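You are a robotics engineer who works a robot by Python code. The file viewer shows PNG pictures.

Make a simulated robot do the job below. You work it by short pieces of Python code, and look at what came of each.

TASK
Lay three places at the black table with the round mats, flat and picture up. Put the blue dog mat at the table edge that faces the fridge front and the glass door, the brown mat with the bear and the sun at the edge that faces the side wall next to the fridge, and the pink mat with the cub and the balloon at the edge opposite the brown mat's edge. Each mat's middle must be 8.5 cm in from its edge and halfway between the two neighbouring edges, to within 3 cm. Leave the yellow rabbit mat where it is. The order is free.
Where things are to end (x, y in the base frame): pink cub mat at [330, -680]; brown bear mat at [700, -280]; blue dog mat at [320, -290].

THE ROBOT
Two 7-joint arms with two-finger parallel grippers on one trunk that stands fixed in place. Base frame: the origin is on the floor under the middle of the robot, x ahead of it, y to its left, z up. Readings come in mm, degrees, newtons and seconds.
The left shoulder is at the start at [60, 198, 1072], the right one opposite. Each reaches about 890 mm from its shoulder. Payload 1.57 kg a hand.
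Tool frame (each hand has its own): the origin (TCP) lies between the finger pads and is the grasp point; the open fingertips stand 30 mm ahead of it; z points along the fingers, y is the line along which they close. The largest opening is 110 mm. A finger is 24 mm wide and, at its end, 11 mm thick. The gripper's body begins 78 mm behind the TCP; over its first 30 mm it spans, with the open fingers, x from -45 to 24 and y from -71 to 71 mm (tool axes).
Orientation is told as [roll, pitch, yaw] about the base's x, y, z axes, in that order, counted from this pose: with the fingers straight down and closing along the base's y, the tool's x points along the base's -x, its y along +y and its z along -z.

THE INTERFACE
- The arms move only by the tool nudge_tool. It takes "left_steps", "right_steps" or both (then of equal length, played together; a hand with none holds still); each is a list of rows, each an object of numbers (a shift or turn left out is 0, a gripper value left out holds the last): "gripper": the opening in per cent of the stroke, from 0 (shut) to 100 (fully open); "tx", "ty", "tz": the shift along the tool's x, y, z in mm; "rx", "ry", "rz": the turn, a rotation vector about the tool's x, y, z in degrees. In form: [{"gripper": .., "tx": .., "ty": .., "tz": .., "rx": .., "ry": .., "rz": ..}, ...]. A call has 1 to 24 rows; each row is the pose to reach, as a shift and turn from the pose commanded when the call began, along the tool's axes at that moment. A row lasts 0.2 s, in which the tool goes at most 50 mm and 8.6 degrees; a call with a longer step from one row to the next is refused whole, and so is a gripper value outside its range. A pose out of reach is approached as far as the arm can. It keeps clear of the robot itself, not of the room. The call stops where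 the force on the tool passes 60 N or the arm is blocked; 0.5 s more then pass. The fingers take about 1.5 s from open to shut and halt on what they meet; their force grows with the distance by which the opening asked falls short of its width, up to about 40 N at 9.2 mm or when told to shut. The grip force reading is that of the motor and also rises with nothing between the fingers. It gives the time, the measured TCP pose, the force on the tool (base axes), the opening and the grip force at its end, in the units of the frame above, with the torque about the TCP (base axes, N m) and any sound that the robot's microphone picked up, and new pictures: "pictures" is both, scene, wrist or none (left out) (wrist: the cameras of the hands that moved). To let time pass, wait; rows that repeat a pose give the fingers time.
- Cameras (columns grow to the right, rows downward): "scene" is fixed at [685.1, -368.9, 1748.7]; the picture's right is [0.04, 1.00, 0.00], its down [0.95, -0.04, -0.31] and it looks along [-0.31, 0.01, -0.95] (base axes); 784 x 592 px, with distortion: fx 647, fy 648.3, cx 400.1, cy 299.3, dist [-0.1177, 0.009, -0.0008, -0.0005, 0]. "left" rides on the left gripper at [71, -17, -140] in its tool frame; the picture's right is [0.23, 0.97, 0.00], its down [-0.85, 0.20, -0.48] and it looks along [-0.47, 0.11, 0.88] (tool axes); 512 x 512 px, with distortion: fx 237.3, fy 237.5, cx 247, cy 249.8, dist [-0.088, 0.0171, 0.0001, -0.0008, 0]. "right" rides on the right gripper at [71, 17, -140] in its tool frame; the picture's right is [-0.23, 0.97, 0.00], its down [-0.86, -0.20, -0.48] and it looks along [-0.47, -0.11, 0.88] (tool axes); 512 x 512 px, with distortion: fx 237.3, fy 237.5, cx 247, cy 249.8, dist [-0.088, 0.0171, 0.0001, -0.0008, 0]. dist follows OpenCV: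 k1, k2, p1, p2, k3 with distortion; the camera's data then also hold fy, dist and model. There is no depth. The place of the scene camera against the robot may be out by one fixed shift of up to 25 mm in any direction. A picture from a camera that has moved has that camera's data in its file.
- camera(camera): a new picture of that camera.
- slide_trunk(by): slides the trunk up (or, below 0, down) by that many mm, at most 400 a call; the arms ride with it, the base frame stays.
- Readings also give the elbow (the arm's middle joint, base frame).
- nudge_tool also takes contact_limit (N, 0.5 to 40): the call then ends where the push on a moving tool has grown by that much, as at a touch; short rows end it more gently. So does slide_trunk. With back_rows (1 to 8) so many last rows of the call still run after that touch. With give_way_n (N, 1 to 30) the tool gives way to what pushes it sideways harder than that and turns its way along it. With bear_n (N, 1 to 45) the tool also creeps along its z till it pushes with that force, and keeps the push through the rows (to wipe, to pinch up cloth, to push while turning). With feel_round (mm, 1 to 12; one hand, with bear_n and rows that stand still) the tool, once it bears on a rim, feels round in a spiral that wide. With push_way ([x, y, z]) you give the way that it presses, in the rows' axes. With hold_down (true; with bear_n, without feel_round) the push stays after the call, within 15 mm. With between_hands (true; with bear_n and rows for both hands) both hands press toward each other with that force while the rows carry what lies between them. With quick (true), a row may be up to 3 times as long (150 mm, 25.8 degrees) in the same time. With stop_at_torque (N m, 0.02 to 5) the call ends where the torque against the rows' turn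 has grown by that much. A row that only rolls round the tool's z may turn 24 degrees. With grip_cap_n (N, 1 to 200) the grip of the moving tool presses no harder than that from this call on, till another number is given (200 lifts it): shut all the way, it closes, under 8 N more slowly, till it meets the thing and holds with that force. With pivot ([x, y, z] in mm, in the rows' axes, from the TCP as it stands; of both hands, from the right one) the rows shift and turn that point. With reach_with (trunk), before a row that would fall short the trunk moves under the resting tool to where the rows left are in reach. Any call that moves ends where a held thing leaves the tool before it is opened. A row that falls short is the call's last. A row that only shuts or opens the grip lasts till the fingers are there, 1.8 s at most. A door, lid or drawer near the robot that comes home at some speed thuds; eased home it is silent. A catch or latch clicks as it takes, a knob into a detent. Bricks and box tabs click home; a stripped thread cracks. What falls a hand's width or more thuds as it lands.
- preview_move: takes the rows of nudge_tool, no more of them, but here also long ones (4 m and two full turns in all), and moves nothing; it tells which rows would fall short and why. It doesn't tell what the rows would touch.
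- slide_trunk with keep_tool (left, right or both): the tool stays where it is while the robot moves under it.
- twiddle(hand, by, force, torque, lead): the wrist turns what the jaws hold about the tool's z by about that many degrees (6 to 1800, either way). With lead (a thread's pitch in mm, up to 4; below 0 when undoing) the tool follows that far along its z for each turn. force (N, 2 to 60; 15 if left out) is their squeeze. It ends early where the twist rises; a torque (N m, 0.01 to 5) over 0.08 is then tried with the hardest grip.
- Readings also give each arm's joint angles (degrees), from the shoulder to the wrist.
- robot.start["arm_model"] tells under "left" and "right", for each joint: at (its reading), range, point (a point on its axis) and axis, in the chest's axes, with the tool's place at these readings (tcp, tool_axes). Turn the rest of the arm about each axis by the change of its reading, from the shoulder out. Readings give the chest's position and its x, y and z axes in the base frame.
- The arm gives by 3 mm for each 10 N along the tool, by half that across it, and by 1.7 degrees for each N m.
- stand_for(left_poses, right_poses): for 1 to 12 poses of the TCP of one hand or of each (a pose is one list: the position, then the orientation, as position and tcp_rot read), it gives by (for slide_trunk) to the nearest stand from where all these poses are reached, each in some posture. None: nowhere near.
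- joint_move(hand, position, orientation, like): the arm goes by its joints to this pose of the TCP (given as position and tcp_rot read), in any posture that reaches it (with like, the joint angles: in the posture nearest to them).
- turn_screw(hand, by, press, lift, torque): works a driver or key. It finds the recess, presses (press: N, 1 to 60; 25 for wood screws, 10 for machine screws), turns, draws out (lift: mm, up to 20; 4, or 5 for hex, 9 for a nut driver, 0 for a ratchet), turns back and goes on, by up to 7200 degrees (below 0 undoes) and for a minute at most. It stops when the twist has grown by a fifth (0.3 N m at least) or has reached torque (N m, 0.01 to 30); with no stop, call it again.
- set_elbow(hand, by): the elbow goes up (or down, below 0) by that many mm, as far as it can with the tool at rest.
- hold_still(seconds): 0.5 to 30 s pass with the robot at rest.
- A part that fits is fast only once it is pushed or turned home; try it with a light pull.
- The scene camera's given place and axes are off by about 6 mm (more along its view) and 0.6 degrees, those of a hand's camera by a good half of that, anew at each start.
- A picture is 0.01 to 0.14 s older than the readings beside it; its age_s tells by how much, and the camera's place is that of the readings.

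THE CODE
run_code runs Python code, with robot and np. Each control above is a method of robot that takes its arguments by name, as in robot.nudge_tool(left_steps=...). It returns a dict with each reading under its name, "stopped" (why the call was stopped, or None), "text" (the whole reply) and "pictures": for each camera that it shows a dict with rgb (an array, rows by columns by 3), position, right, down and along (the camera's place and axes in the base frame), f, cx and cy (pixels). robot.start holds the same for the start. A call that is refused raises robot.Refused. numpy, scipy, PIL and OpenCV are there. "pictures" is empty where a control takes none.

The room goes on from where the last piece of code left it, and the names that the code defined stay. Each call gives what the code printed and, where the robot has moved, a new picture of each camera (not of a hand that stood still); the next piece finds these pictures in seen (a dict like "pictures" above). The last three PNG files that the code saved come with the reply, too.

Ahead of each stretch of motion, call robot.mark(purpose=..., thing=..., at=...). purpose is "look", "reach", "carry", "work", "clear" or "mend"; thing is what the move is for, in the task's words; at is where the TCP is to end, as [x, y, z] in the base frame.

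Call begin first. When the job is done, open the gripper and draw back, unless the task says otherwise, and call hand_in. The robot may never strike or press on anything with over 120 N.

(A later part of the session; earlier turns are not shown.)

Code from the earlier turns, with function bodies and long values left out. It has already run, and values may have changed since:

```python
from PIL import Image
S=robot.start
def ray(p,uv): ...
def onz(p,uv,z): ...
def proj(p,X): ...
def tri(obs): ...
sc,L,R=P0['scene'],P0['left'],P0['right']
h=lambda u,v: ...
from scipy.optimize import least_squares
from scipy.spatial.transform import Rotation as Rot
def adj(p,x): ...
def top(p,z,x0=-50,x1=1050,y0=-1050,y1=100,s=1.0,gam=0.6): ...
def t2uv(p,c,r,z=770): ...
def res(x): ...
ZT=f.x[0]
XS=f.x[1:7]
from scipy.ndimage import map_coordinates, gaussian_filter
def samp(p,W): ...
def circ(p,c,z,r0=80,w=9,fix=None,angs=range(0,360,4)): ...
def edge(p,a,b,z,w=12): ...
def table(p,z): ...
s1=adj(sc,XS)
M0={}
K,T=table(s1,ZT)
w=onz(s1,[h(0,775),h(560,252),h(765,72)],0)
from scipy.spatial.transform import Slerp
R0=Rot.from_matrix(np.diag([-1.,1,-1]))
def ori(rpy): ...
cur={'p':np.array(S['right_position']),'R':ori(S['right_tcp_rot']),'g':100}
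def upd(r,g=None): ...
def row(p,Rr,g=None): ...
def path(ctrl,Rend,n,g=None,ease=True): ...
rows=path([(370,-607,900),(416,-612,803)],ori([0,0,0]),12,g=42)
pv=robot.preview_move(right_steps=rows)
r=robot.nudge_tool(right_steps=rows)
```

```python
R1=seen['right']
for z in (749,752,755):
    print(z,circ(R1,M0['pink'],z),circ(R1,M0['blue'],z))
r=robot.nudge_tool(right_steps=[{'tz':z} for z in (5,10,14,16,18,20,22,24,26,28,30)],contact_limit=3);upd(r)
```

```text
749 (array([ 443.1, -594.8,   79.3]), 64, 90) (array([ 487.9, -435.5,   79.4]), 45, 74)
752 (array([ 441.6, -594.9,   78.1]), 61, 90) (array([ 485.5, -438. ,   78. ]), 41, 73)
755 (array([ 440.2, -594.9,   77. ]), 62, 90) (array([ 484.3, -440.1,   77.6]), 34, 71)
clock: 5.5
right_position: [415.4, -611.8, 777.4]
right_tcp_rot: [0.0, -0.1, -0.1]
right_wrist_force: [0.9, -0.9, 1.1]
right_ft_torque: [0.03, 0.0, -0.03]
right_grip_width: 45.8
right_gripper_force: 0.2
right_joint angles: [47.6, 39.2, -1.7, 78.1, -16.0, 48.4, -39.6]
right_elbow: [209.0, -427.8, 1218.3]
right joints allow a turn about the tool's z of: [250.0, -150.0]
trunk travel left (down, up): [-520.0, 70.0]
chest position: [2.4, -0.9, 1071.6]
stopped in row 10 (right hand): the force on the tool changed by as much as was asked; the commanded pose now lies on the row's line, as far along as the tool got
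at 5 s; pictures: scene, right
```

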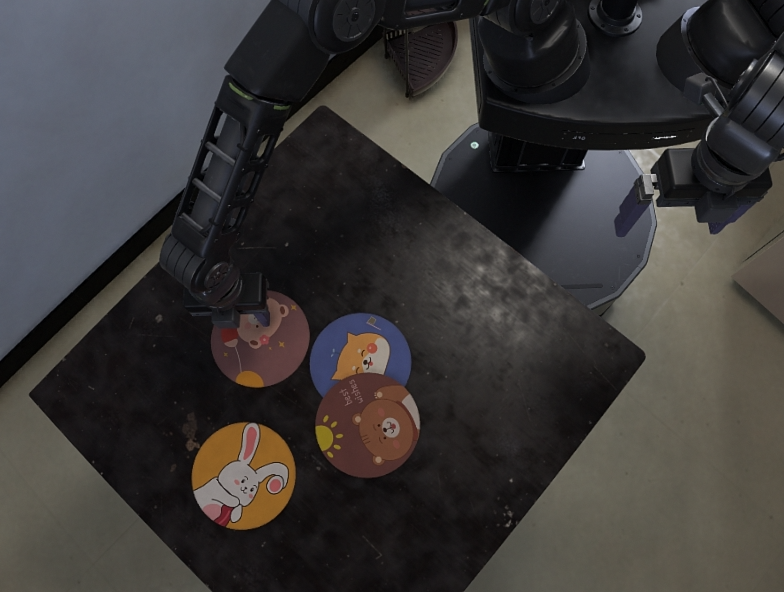

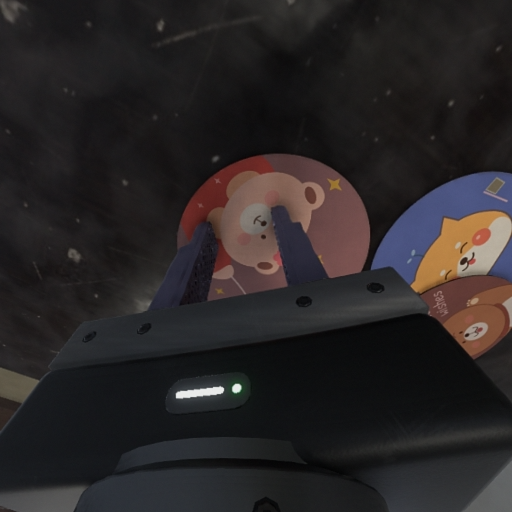

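```python
R2=seen['right'];ZM=747.5
c=circ(R2,(443,-595),ZM);print(c,circ(R2,(488,-435),ZM))
d=np.array([329,-676])-c[0][:2];end=cur['p']+np.r_[d,0];print(end)
rows=[{'tz':0},{'tz':0}]+path([end],cur['R'],16)
robot.mark(purpose='carry',thing='pink cub mat',at=[float(v) for v in end])
r=robot.nudge_tool(right_steps=rows,bear_n=5);upd(r)
```

```text
(array([ 443.6, -595.3,   80.1]), 51, 90) (array([ 486.4, -436.3,   78.4]), 30, 62)
[ 300.8 -692.5  777.4]
clock: 9.4
right_position: [303.5, -693.0, 777.9]
right_tcp_rot: [-0.1, -0.3, -0.1]
right_wrist_force: [3.4, 0.5, 4.4]
right_ft_torque: [-0.01, -0.03, -0.02]
right_grip_width: 45.7
right_gripper_force: 0.1
right_joint angles: [63.2, 37.3, -0.2, 76.3, -11.2, 48.7, -57.3]
right_elbow: [155.6, -454.9, 1214.1]
right joints allow a turn about the tool's z of: [260.0, -130.0]
trunk travel left (down, up): [-520.0, 70.0]
chest position: [2.2, -0.5, 1071.7]
at 9 s; pictures: scene, right
```

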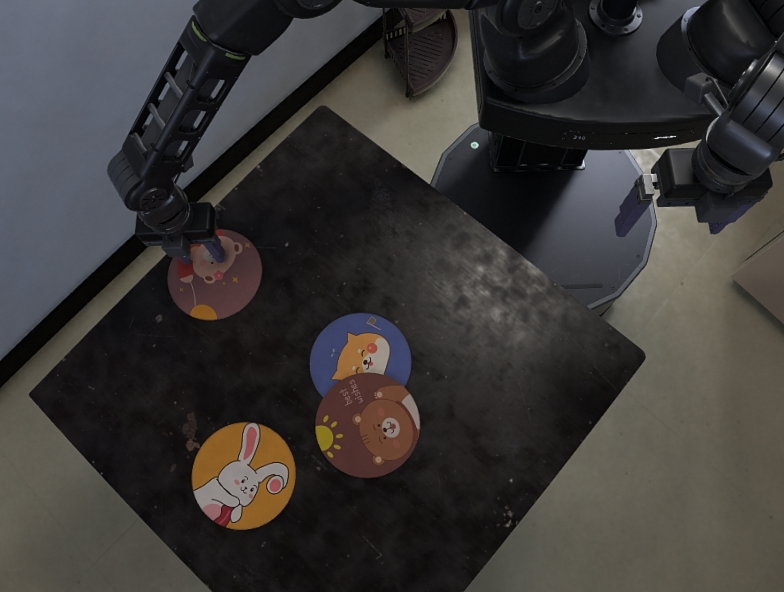

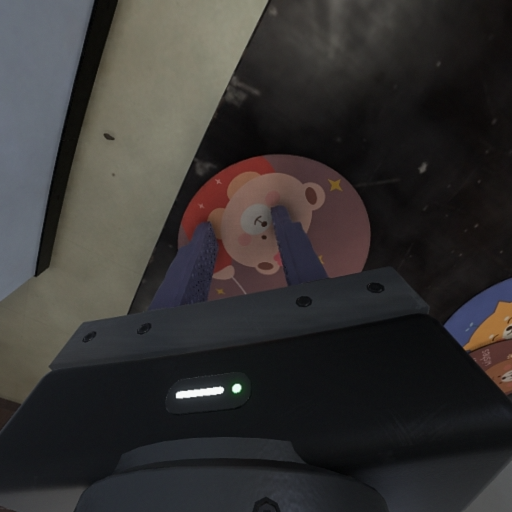

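```python
print('wrist',circ(seen['right'],(331,-676),ZM),'scene',circ(adj(seen['scene'],XS),(326,-677),ZT+3),T['pink'])
Rb=ori([0,-32,0])
p=cur['p']
rows=path([p+[-3,0,60],(560,-470,850),(620,-423,792)],Rb,16)
print(np.array([[q[k] for k in('tx','ty','tz')] for q in rows]))
print(robot.preview_move(right_steps=rows+[row((620,-423,776),Rb),row((675,-350,776),Rb),row((735,-275,776),Rb),row((750,-270,776),Rb)])['text'])
```

```text
wrist (array([ 331. , -675.4,   79.4]), 53, 90) scene (array([ 327.4, -674.2,   78.6]), 74, 90) [ 322.6 -674.5]
[[  -0.2    0.4   -4.2]
 [  -5.     4.8  -14.6]
 [ -17.7   16.1  -25.4]
 [ -37.    33.   -34.5]
 [ -61.4   54.3  -41.6]
 [ -89.8   78.8  -46.8]
 [-120.8  105.6  -50. ]
 [-153.2  133.4  -51.2]
 [-185.7  161.2  -50.5]
 [-216.9  187.7  -47.7]
 [-245.5  212.   -43. ]
 [-270.5  233.   -36.8]
 [-290.6  249.7  -29.3]
 [-305.   261.6  -21.6]
 [-313.4  268.4  -15.4]
 [-316.1  270.5  -12.9]]
every row is in reach
at 9 s; pictures: scene
```

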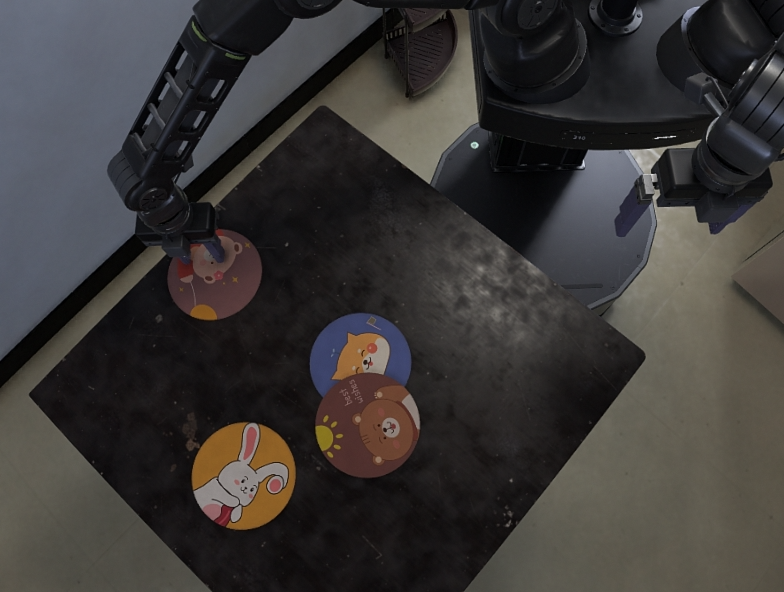

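```python
robot.mark(purpose='reach',thing='brown bear mat',at=[620,-423,777])
r=robot.nudge_tool(right_steps=rows);upd(r)
```

```text
clock: 13.5
right_position: [617.4, -421.6, 790.6]
right_tcp_rot: [0.0, -31.9, 0.1]
right_wrist_force: [0.1, 0.2, -0.7]
right_ft_torque: [-0.01, -0.03, 0.0]
right_grip_width: 45.7
right_gripper_force: 0.0
right_joint angles: [30.5, 39.4, 2.2, 95.2, -8.7, 8.4, -26.9]
right_elbow: [253.7, -379.0, 1233.5]
right joints allow a turn about the tool's z of: [260.0, -190.0]
trunk travel left (down, up): [-520.0, 70.0]
chest position: [2.7, -0.5, 1071.7]
at 14 s; pictures: scene, right
```

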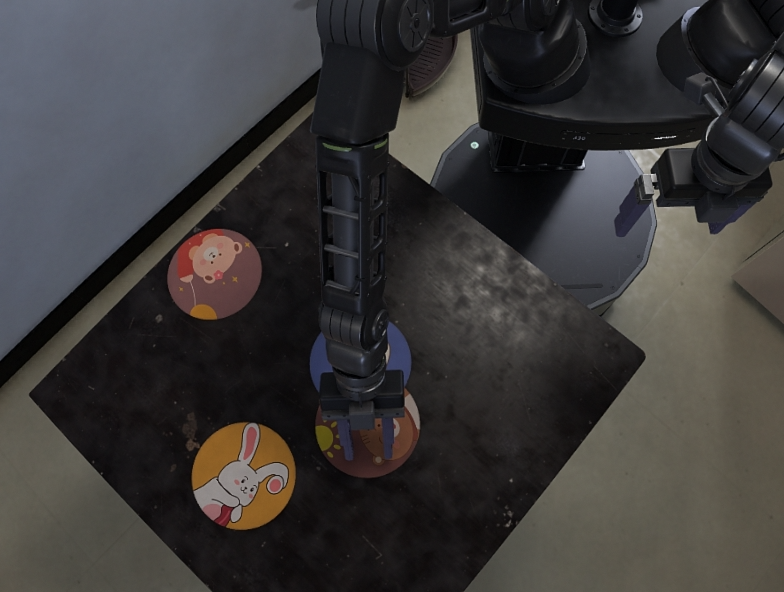

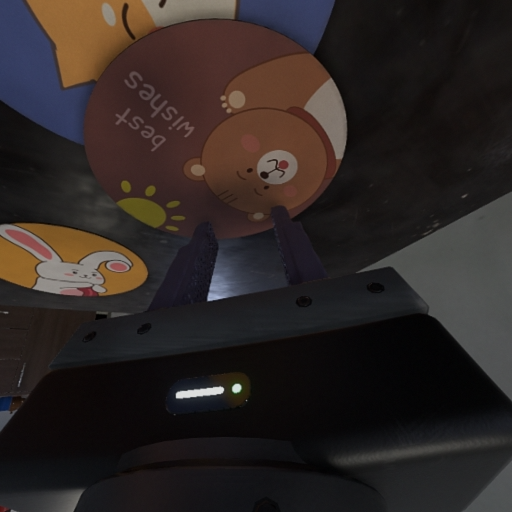

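```python
print(circ(seen['right'],(585,-429),749))
rows=[row(cur['p']-[0,0,z],cur['R']) for z in (4,8,10,12,14,16,18,20,22)]
r=robot.nudge_tool(right_steps=rows,contact_limit=3);upd(r)
```

```text
(array([ 584.6, -427.2,   79.4]), 62, 81)
clock: 15.0
right_position: [616.0, -422.8, 780.0]
right_tcp_rot: [-0.1, -31.9, 0.1]
right_wrist_force: [0.0, -1.0, 1.1]
right_ft_torque: [-0.03, 0.02, -0.01]
right_grip_width: 45.7
right_gripper_force: 0.1
right_joint angles: [31.0, 40.4, 2.4, 94.9, -8.8, 7.6, -27.2]
right_elbow: [255.4, -376.8, 1230.9]
right joints allow a turn about the tool's z of: [270.0, -200.0]
trunk travel left (down, up): [-520.0, 70.0]
chest position: [2.7, -0.5, 1071.6]
stopped in row 5 (right hand): the force on the tool changed by as much as was asked; the commanded pose now lies on the row's line, as far along as the tool got
at 15 s; pictures: scene, right
```

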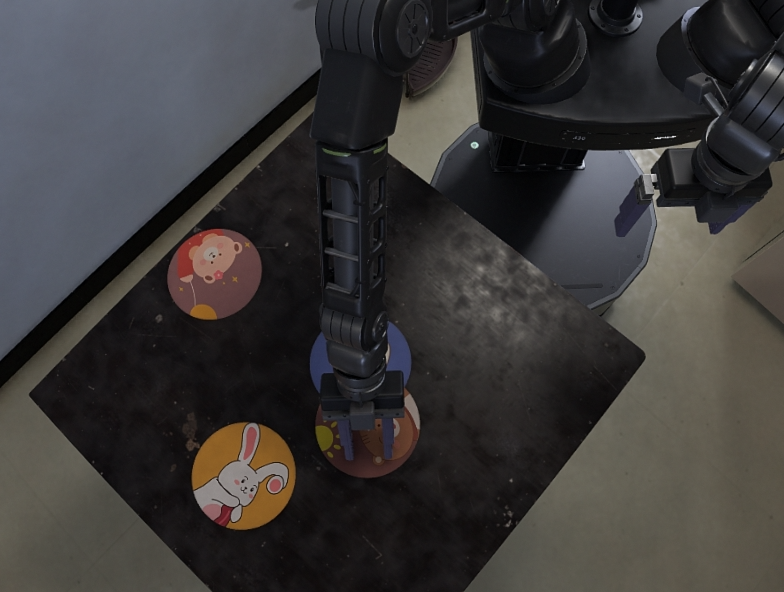

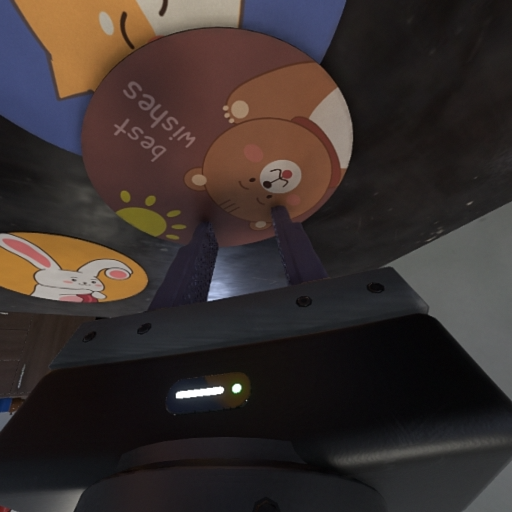

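```python
d=np.array([694,-285])-np.array([584.5,-428]);end=cur['p']+np.r_[d,-1];print(end)
rows=[{'tz':0},{'tz':0}]+path([end],cur['R'],19)
robot.mark(purpose='carry',thing='brown bear mat',at=[float(v) for v in end])
r=robot.nudge_tool(right_steps=rows,bear_n=5,push_way=[float(v) for v in cur['R'].inv().apply([0,0,-1])]);upd(r)
```

```text
[ 725.5 -279.8  779. ]
clock: 19.5
right_position: [725.5, -278.7, 779.6]
right_tcp_rot: [-0.2, -31.7, 0.1]
right_wrist_force: [-2.2, -1.8, 3.2]
right_ft_torque: [-0.06, 0.02, -0.05]
right_grip_width: 45.5
right_gripper_force: 0.0
right_joint angles: [0.8, 56.3, -15.7, 76.9, -3.6, 13.2, -8.2]
right_elbow: [332.6, -260.6, 1199.8]
right joints allow a turn about the tool's z of: [230.0, -210.0]
trunk travel left (down, up): [-520.0, 70.0]
chest position: [1.8, -0.7, 1072.3]
at 20 s; pictures: scene, right
```

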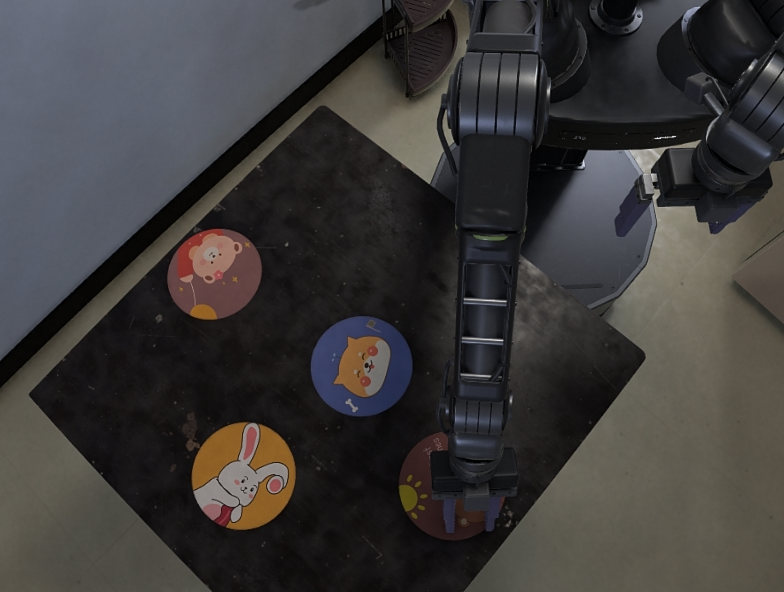

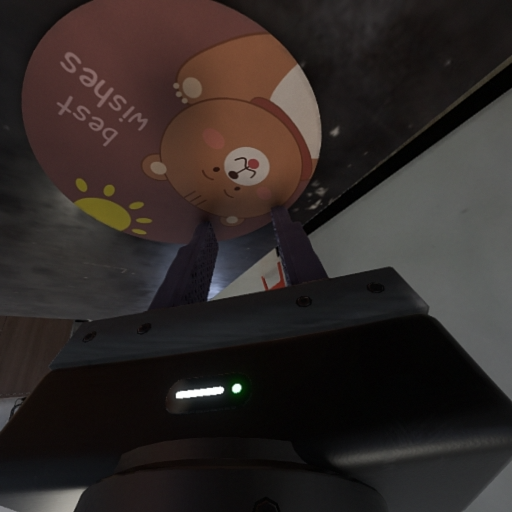

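```python
s=adj(seen['scene'],XS)
c=(680,-305)
for i in range(3): cc=circ(seen['right'],c,ZM,w=14);c=cc[0][:2]
print('wrist',cc);cb=c
for i in range(3): cc=circ(s,c,ZT+3,fix=78.7);c=cc[0][:2]
print('scene',cc,T['brown'])
print('blue',circ(s,(487,-436),ZT+3))
a=top(s,ZT+3,550,850,-450,-150,2);b=top(seen['right'],ZM,550,850,-450,-150,2)
Image.fromarray(np.hstack([a,b])).save('t.png')
```

```text
wrist (array([ 680.8, -300.6,   78.6]), 47, 62)
scene (array([ 673. , -307.2,   80. ]), 59, 90) [ 687.3 -287.4]
blue (array([ 488.3, -436.9,   78.7]), 89, 90)
at 20 s; pictures: t.png
```

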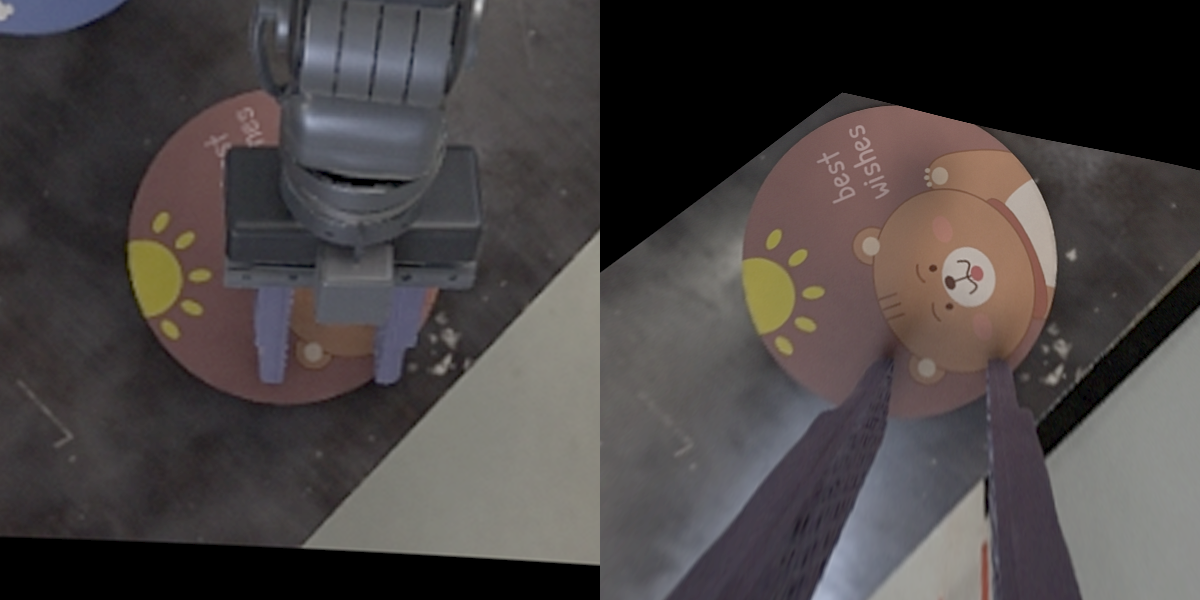

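```python
end=cur['p']+[14,19,0]
rows=[{'tz':0},{'tz':0}]+path([end],cur['R'],6)
robot.mark(purpose='carry',thing='brown bear mat',at=[float(v) for v in end])
r=robot.nudge_tool(right_steps=rows,bear_n=7,push_way=[float(v) for v in cur['R'].inv().apply([0,0,-1])]);upd(r)
```

```text
clock: 21.4
right_position: [738.9, -261.1, 780.0]
right_tcp_rot: [-0.2, -31.7, 0.1]
right_wrist_force: [-2.2, -2.8, 8.2]
right_ft_torque: [-0.05, 0.04, -0.01]
right_grip_width: 45.5
right_gripper_force: 0.1
right_joint angles: [-1.6, 59.1, -17.2, 73.2, -3.1, 14.8, -5.9]
right_elbow: [341.5, -247.4, 1191.2]
right joints allow a turn about the tool's z of: [220.0, -210.0]
trunk travel left (down, up): [-520.0, 70.0]
chest position: [1.3, -0.7, 1072.4]
at 21 s; pictures: scene, right
```

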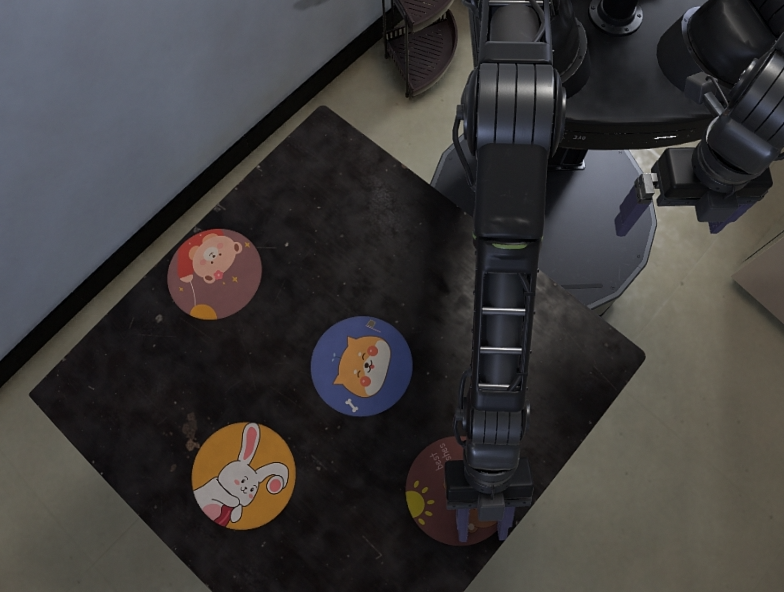

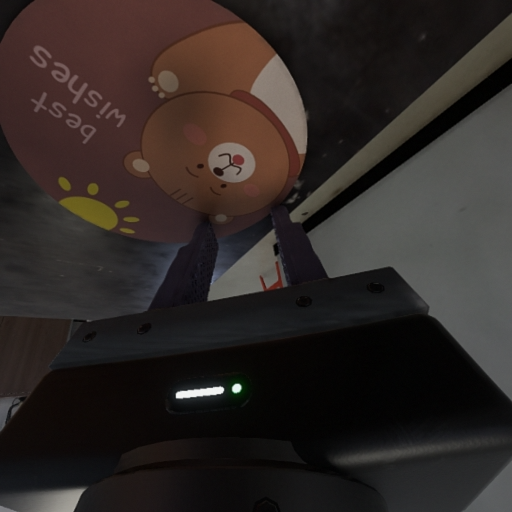

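```python
s=adj(seen['scene'],XS)
c=(688,-292)
for i in range(3): cc=circ(seen['right'],c,ZM,w=10);c=cc[0][:2]
print('wrist',cc);c=c-[6,4]
for i in range(3): cc=circ(s,c,ZT+3,fix=78.7);c=cc[0][:2]
print('scene',cc,T['brown'])
a=top(s,ZT+3,550,850,-450,-150,2);b=top(seen['right'],ZM,550,850,-450,-150,2)
Image.fromarray(np.hstack([a,b])).save('t.png')
```

```text
wrist (array([ 687.3, -292. ,   79.7]), 46, 60)
scene (array([ 681. , -297.6,   80. ]), 51, 90) [ 687.3 -287.4]
at 21 s; pictures: t.png
```

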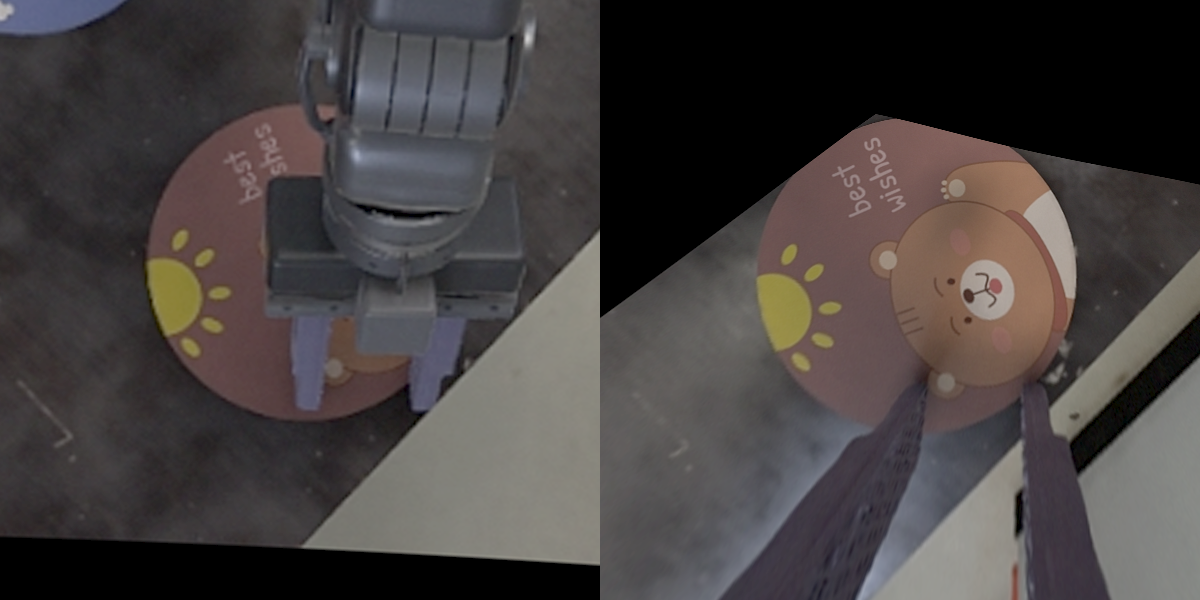

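```python
Rv=ori([0,0,0]);p=cur['p']
rows=path([p+[0,0,65],(510,-412,850),(483,-429,795)],Rv,13)
pv=robot.preview_move(right_steps=rows+[row((484,-428,777),Rv),row((400,-360,777),Rv),row((305,-285,777),Rv),row((305,-285,850),Rv)])['text'];print(pv)
if pv.strip().startswith('every row'):
    robot.mark(purpose='reach',thing='blue dog mat',at=[484,-428,778])
    r=robot.nudge_tool(right_steps=rows);upd(r)
```

```text
every row is in reach
clock: 24.6
right_position: [482.7, -428.2, 792.2]
right_tcp_rot: [0.3, 0.2, 0.1]
right_wrist_force: [-0.1, 1.0, 1.5]
right_ft_torque: [0.02, -0.01, 0.01]
right_grip_width: 45.6
right_gripper_force: 0.0
right_joint angles: [12.1, 35.6, -21.1, 96.5, -8.0, 40.5, -22.9]
right_elbow: [261.1, -330.6, 1270.8]
right joints allow a turn about the tool's z of: [240.0, -170.0]
trunk travel left (down, up): [-520.0, 70.0]
chest position: [1.8, -1.2, 1072.3]
at 25 s; pictures: scene, right
```

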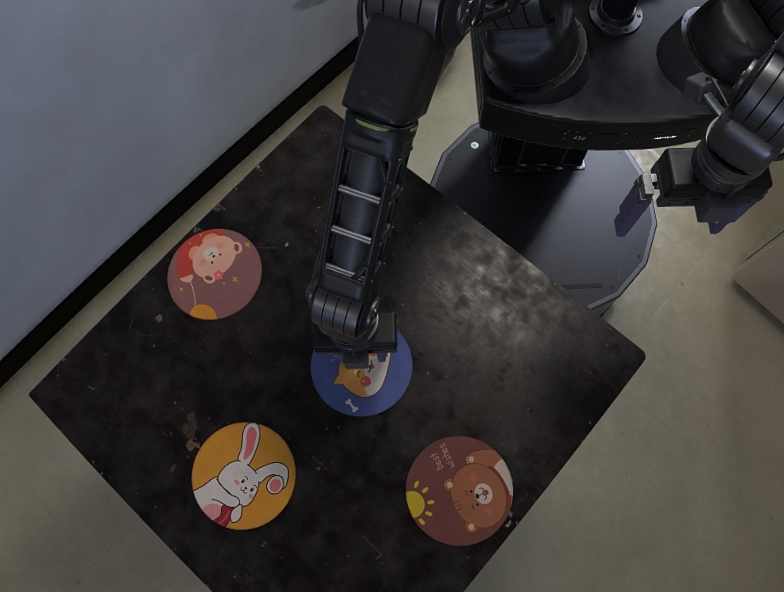

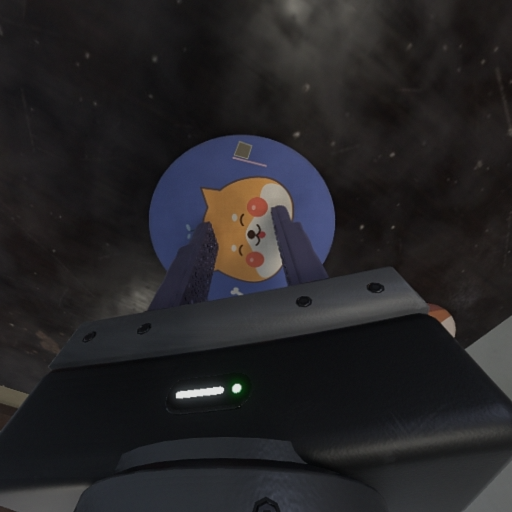

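```python
print('brown',circ(adj(seen['scene'],XS),(681,-297),ZT+3))
c=circ(seen['right'],(494,-435),ZM);print('blue',c)
r=robot.nudge_tool(right_steps=[{'tz':z} for z in (4,8,10,12,14,16,18,20)],contact_limit=3);upd(r)
if r['stopped'] and cur['p'][2]<781:
    end=cur['p']+np.r_[np.array([318,-296])-c[0][:2],0]
    rows=[{'tz':0},{'tz':0}]+path([end],cur['R'],22)
    robot.mark(purpose='carry',thing='blue dog mat',at=[float(v) for v in end])
    r=robot.nudge_tool(right_steps=rows,bear_n=5);upd(r)
```

```text
brown (array([ 681.2, -297.2,   78.8]), 84, 90)
blue (array([ 494.1, -433.7,   79.1]), 59, 90)
clock: 26.4
right_position: [484.7, -428.8, 777.0]
right_tcp_rot: [0.3, 0.2, 0.1]
right_wrist_force: [-0.3, 1.0, 1.1]
right_ft_torque: [0.0, 0.02, 0.01]
right_grip_width: 45.7
right_gripper_force: 0.2
right_joint angles: [13.0, 37.5, -20.7, 96.1, -7.7, 39.0, -23.2]
right_elbow: [266.1, -331.4, 1260.1]
right joints allow a turn about the tool's z of: [240.0, -180.0]
trunk travel left (down, up): [-520.0, 70.0]
chest position: [1.8, -1.0, 1072.3]
stopped in row 7 (right hand): the force on the tool changed by as much as was asked; the commanded pose now lies on the row's line, as far along as the tool got
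clock: 31.5
right_position: [309.5, -291.7, 778.4]
right_tcp_rot: [0.1, -0.1, 0.2]
right_wrist_force: [2.4, -1.9, 5.5]
right_ft_torque: [-0.11, -0.05, 0.04]
right_grip_width: 45.8
right_gripper_force: 0.3
right_joint angles: [-16.6, 20.6, -40.4, 143.9, -23.8, 13.6, 1.6]
right_elbow: [195.5, -277.4, 1338.0]
right joints allow a turn about the tool's z of: [260.0, -210.0]
trunk travel left (down, up): [-520.0, 70.0]
chest position: [1.4, -0.8, 1072.4]
at 32 s; pictures: scene, right
```

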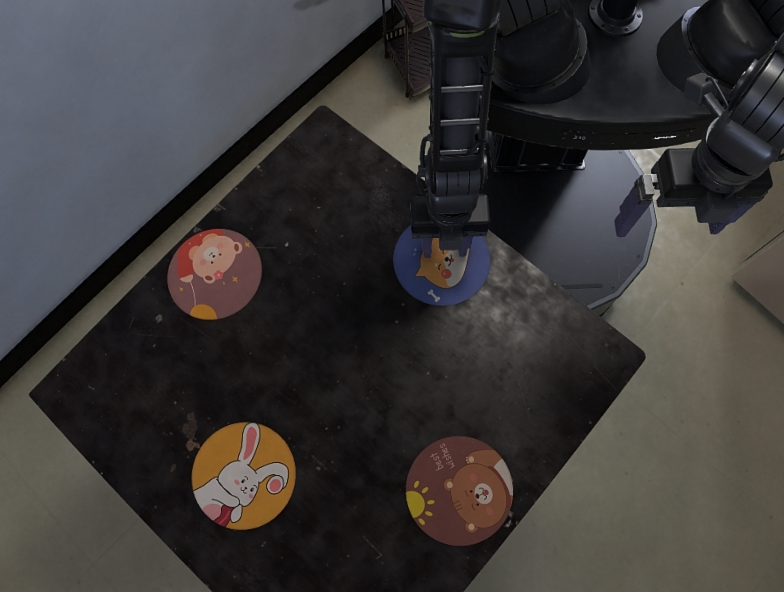

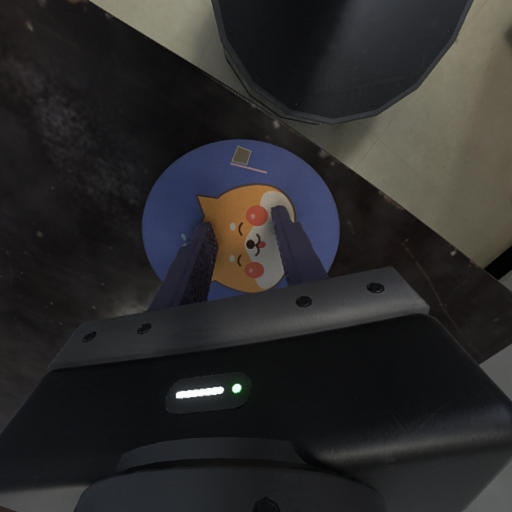

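```python
c=circ(seen['right'],(319,-296),ZM);print('wrist',c,'scene',circ(adj(seen['scene'],XS),(314,-299),ZT+3),T['blue'])
p=cur['p'];rows=path([p+[0,0,70],(290,-480,940)],Rv,11,g=100)
for q in rows[:2]:q.pop('gripper')
pv=robot.preview_move(right_steps=rows)['text'];print(pv)
if np.linalg.norm(c[0][:2]-[319,-296])<10 and pv.strip().startswith('every row'):
    robot.mark(purpose='clear',thing='blue dog mat',at=[290,-480,940])
    r=robot.nudge_tool(right_steps=rows);upd(r,100)
```

```text
wrist (array([ 324.1, -299.1,   79.8]), 62, 90) scene (array([ 318.9, -303.2,   78.6]), 57, 90) [ 313.  -300.1]
every row is in reach
clock: 34.7
right_position: [288.3, -477.7, 937.7]
right_tcp_rot: [0.1, -0.2, 0.2]
right_wrist_force: [-0.6, 0.2, 0.5]
right_ft_torque: [-0.01, 0.03, -0.04]
right_grip_width: 110.0
right_gripper_force: 0.1
right_joint angles: [-16.9, -12.4, -55.7, 121.9, -31.4, 55.7, -23.7]
right_elbow: [24.0, -338.8, 1341.7]
right joints allow a turn about the tool's z of: [200.0, -170.0]
trunk travel left (down, up): [-520.0, 70.0]
chest position: [2.2, -1.7, 1072.1]
at 35 s; pictures: scene, right
```

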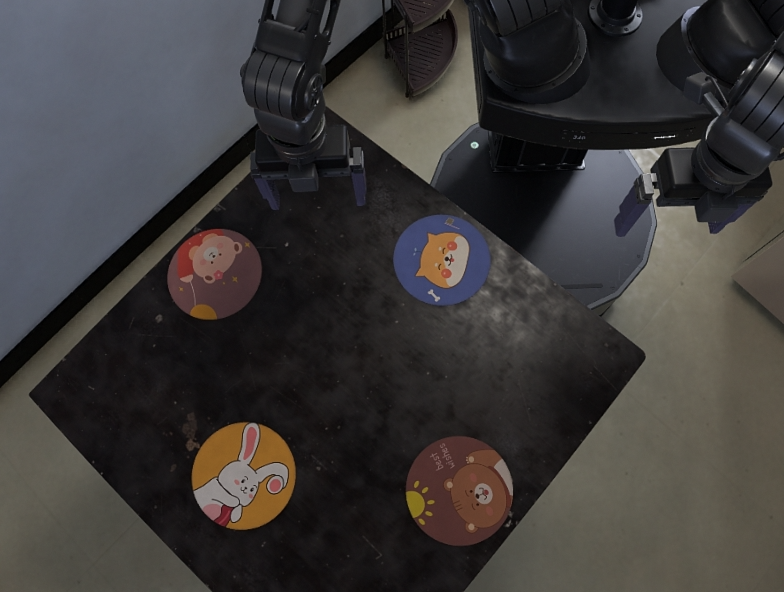

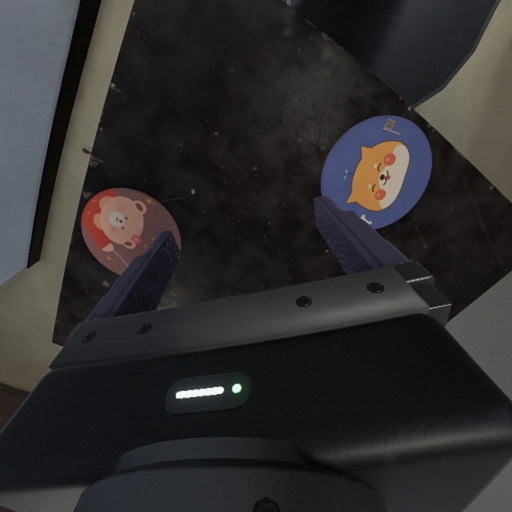

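```python
s=adj(seen['scene'],XS)
for n,c,i,g in [('blue',(319,-303),0,(320,-290)),('brown',(681,-297),1,(700,-280)),('pink',(327,-674),3,(330,-680))]:
    x=circ(s,c,ZT+3)[0];a,b=K[i],K[(i+1)%4];d=(b-a)/np.linalg.norm(b-a);v=x[:2]-(a+b)/2
    print(n,x,'in from edge %.1f, off middle %.1f, from given xy %.1f'%(abs(d[0]*v[1]-d[1]*v[0]),v@d,np.linalg.norm(x[:2]+[5.5,2.5]-g)))
print('yellow',circ(s,M0['yellow'],ZT+3)[0][:2]-M0['yellow'])
```

```text
blue [ 318.6 -303.    78.4] in from edge 91.0, off middle 1.6, from given xy 11.3
brown [ 681.2 -297.2   78.8] in from edge 96.3, off middle 2.3, from given xy 19.8
pink [ 326.9 -674.5   78.6] in from edge 88.0, off middle -3.1, from given xy 8.4
yellow [0. 0.]
at 35 s; pictures: none, as the robot has not moved
```

Request:
hand_in()

```text
Handed in.
```

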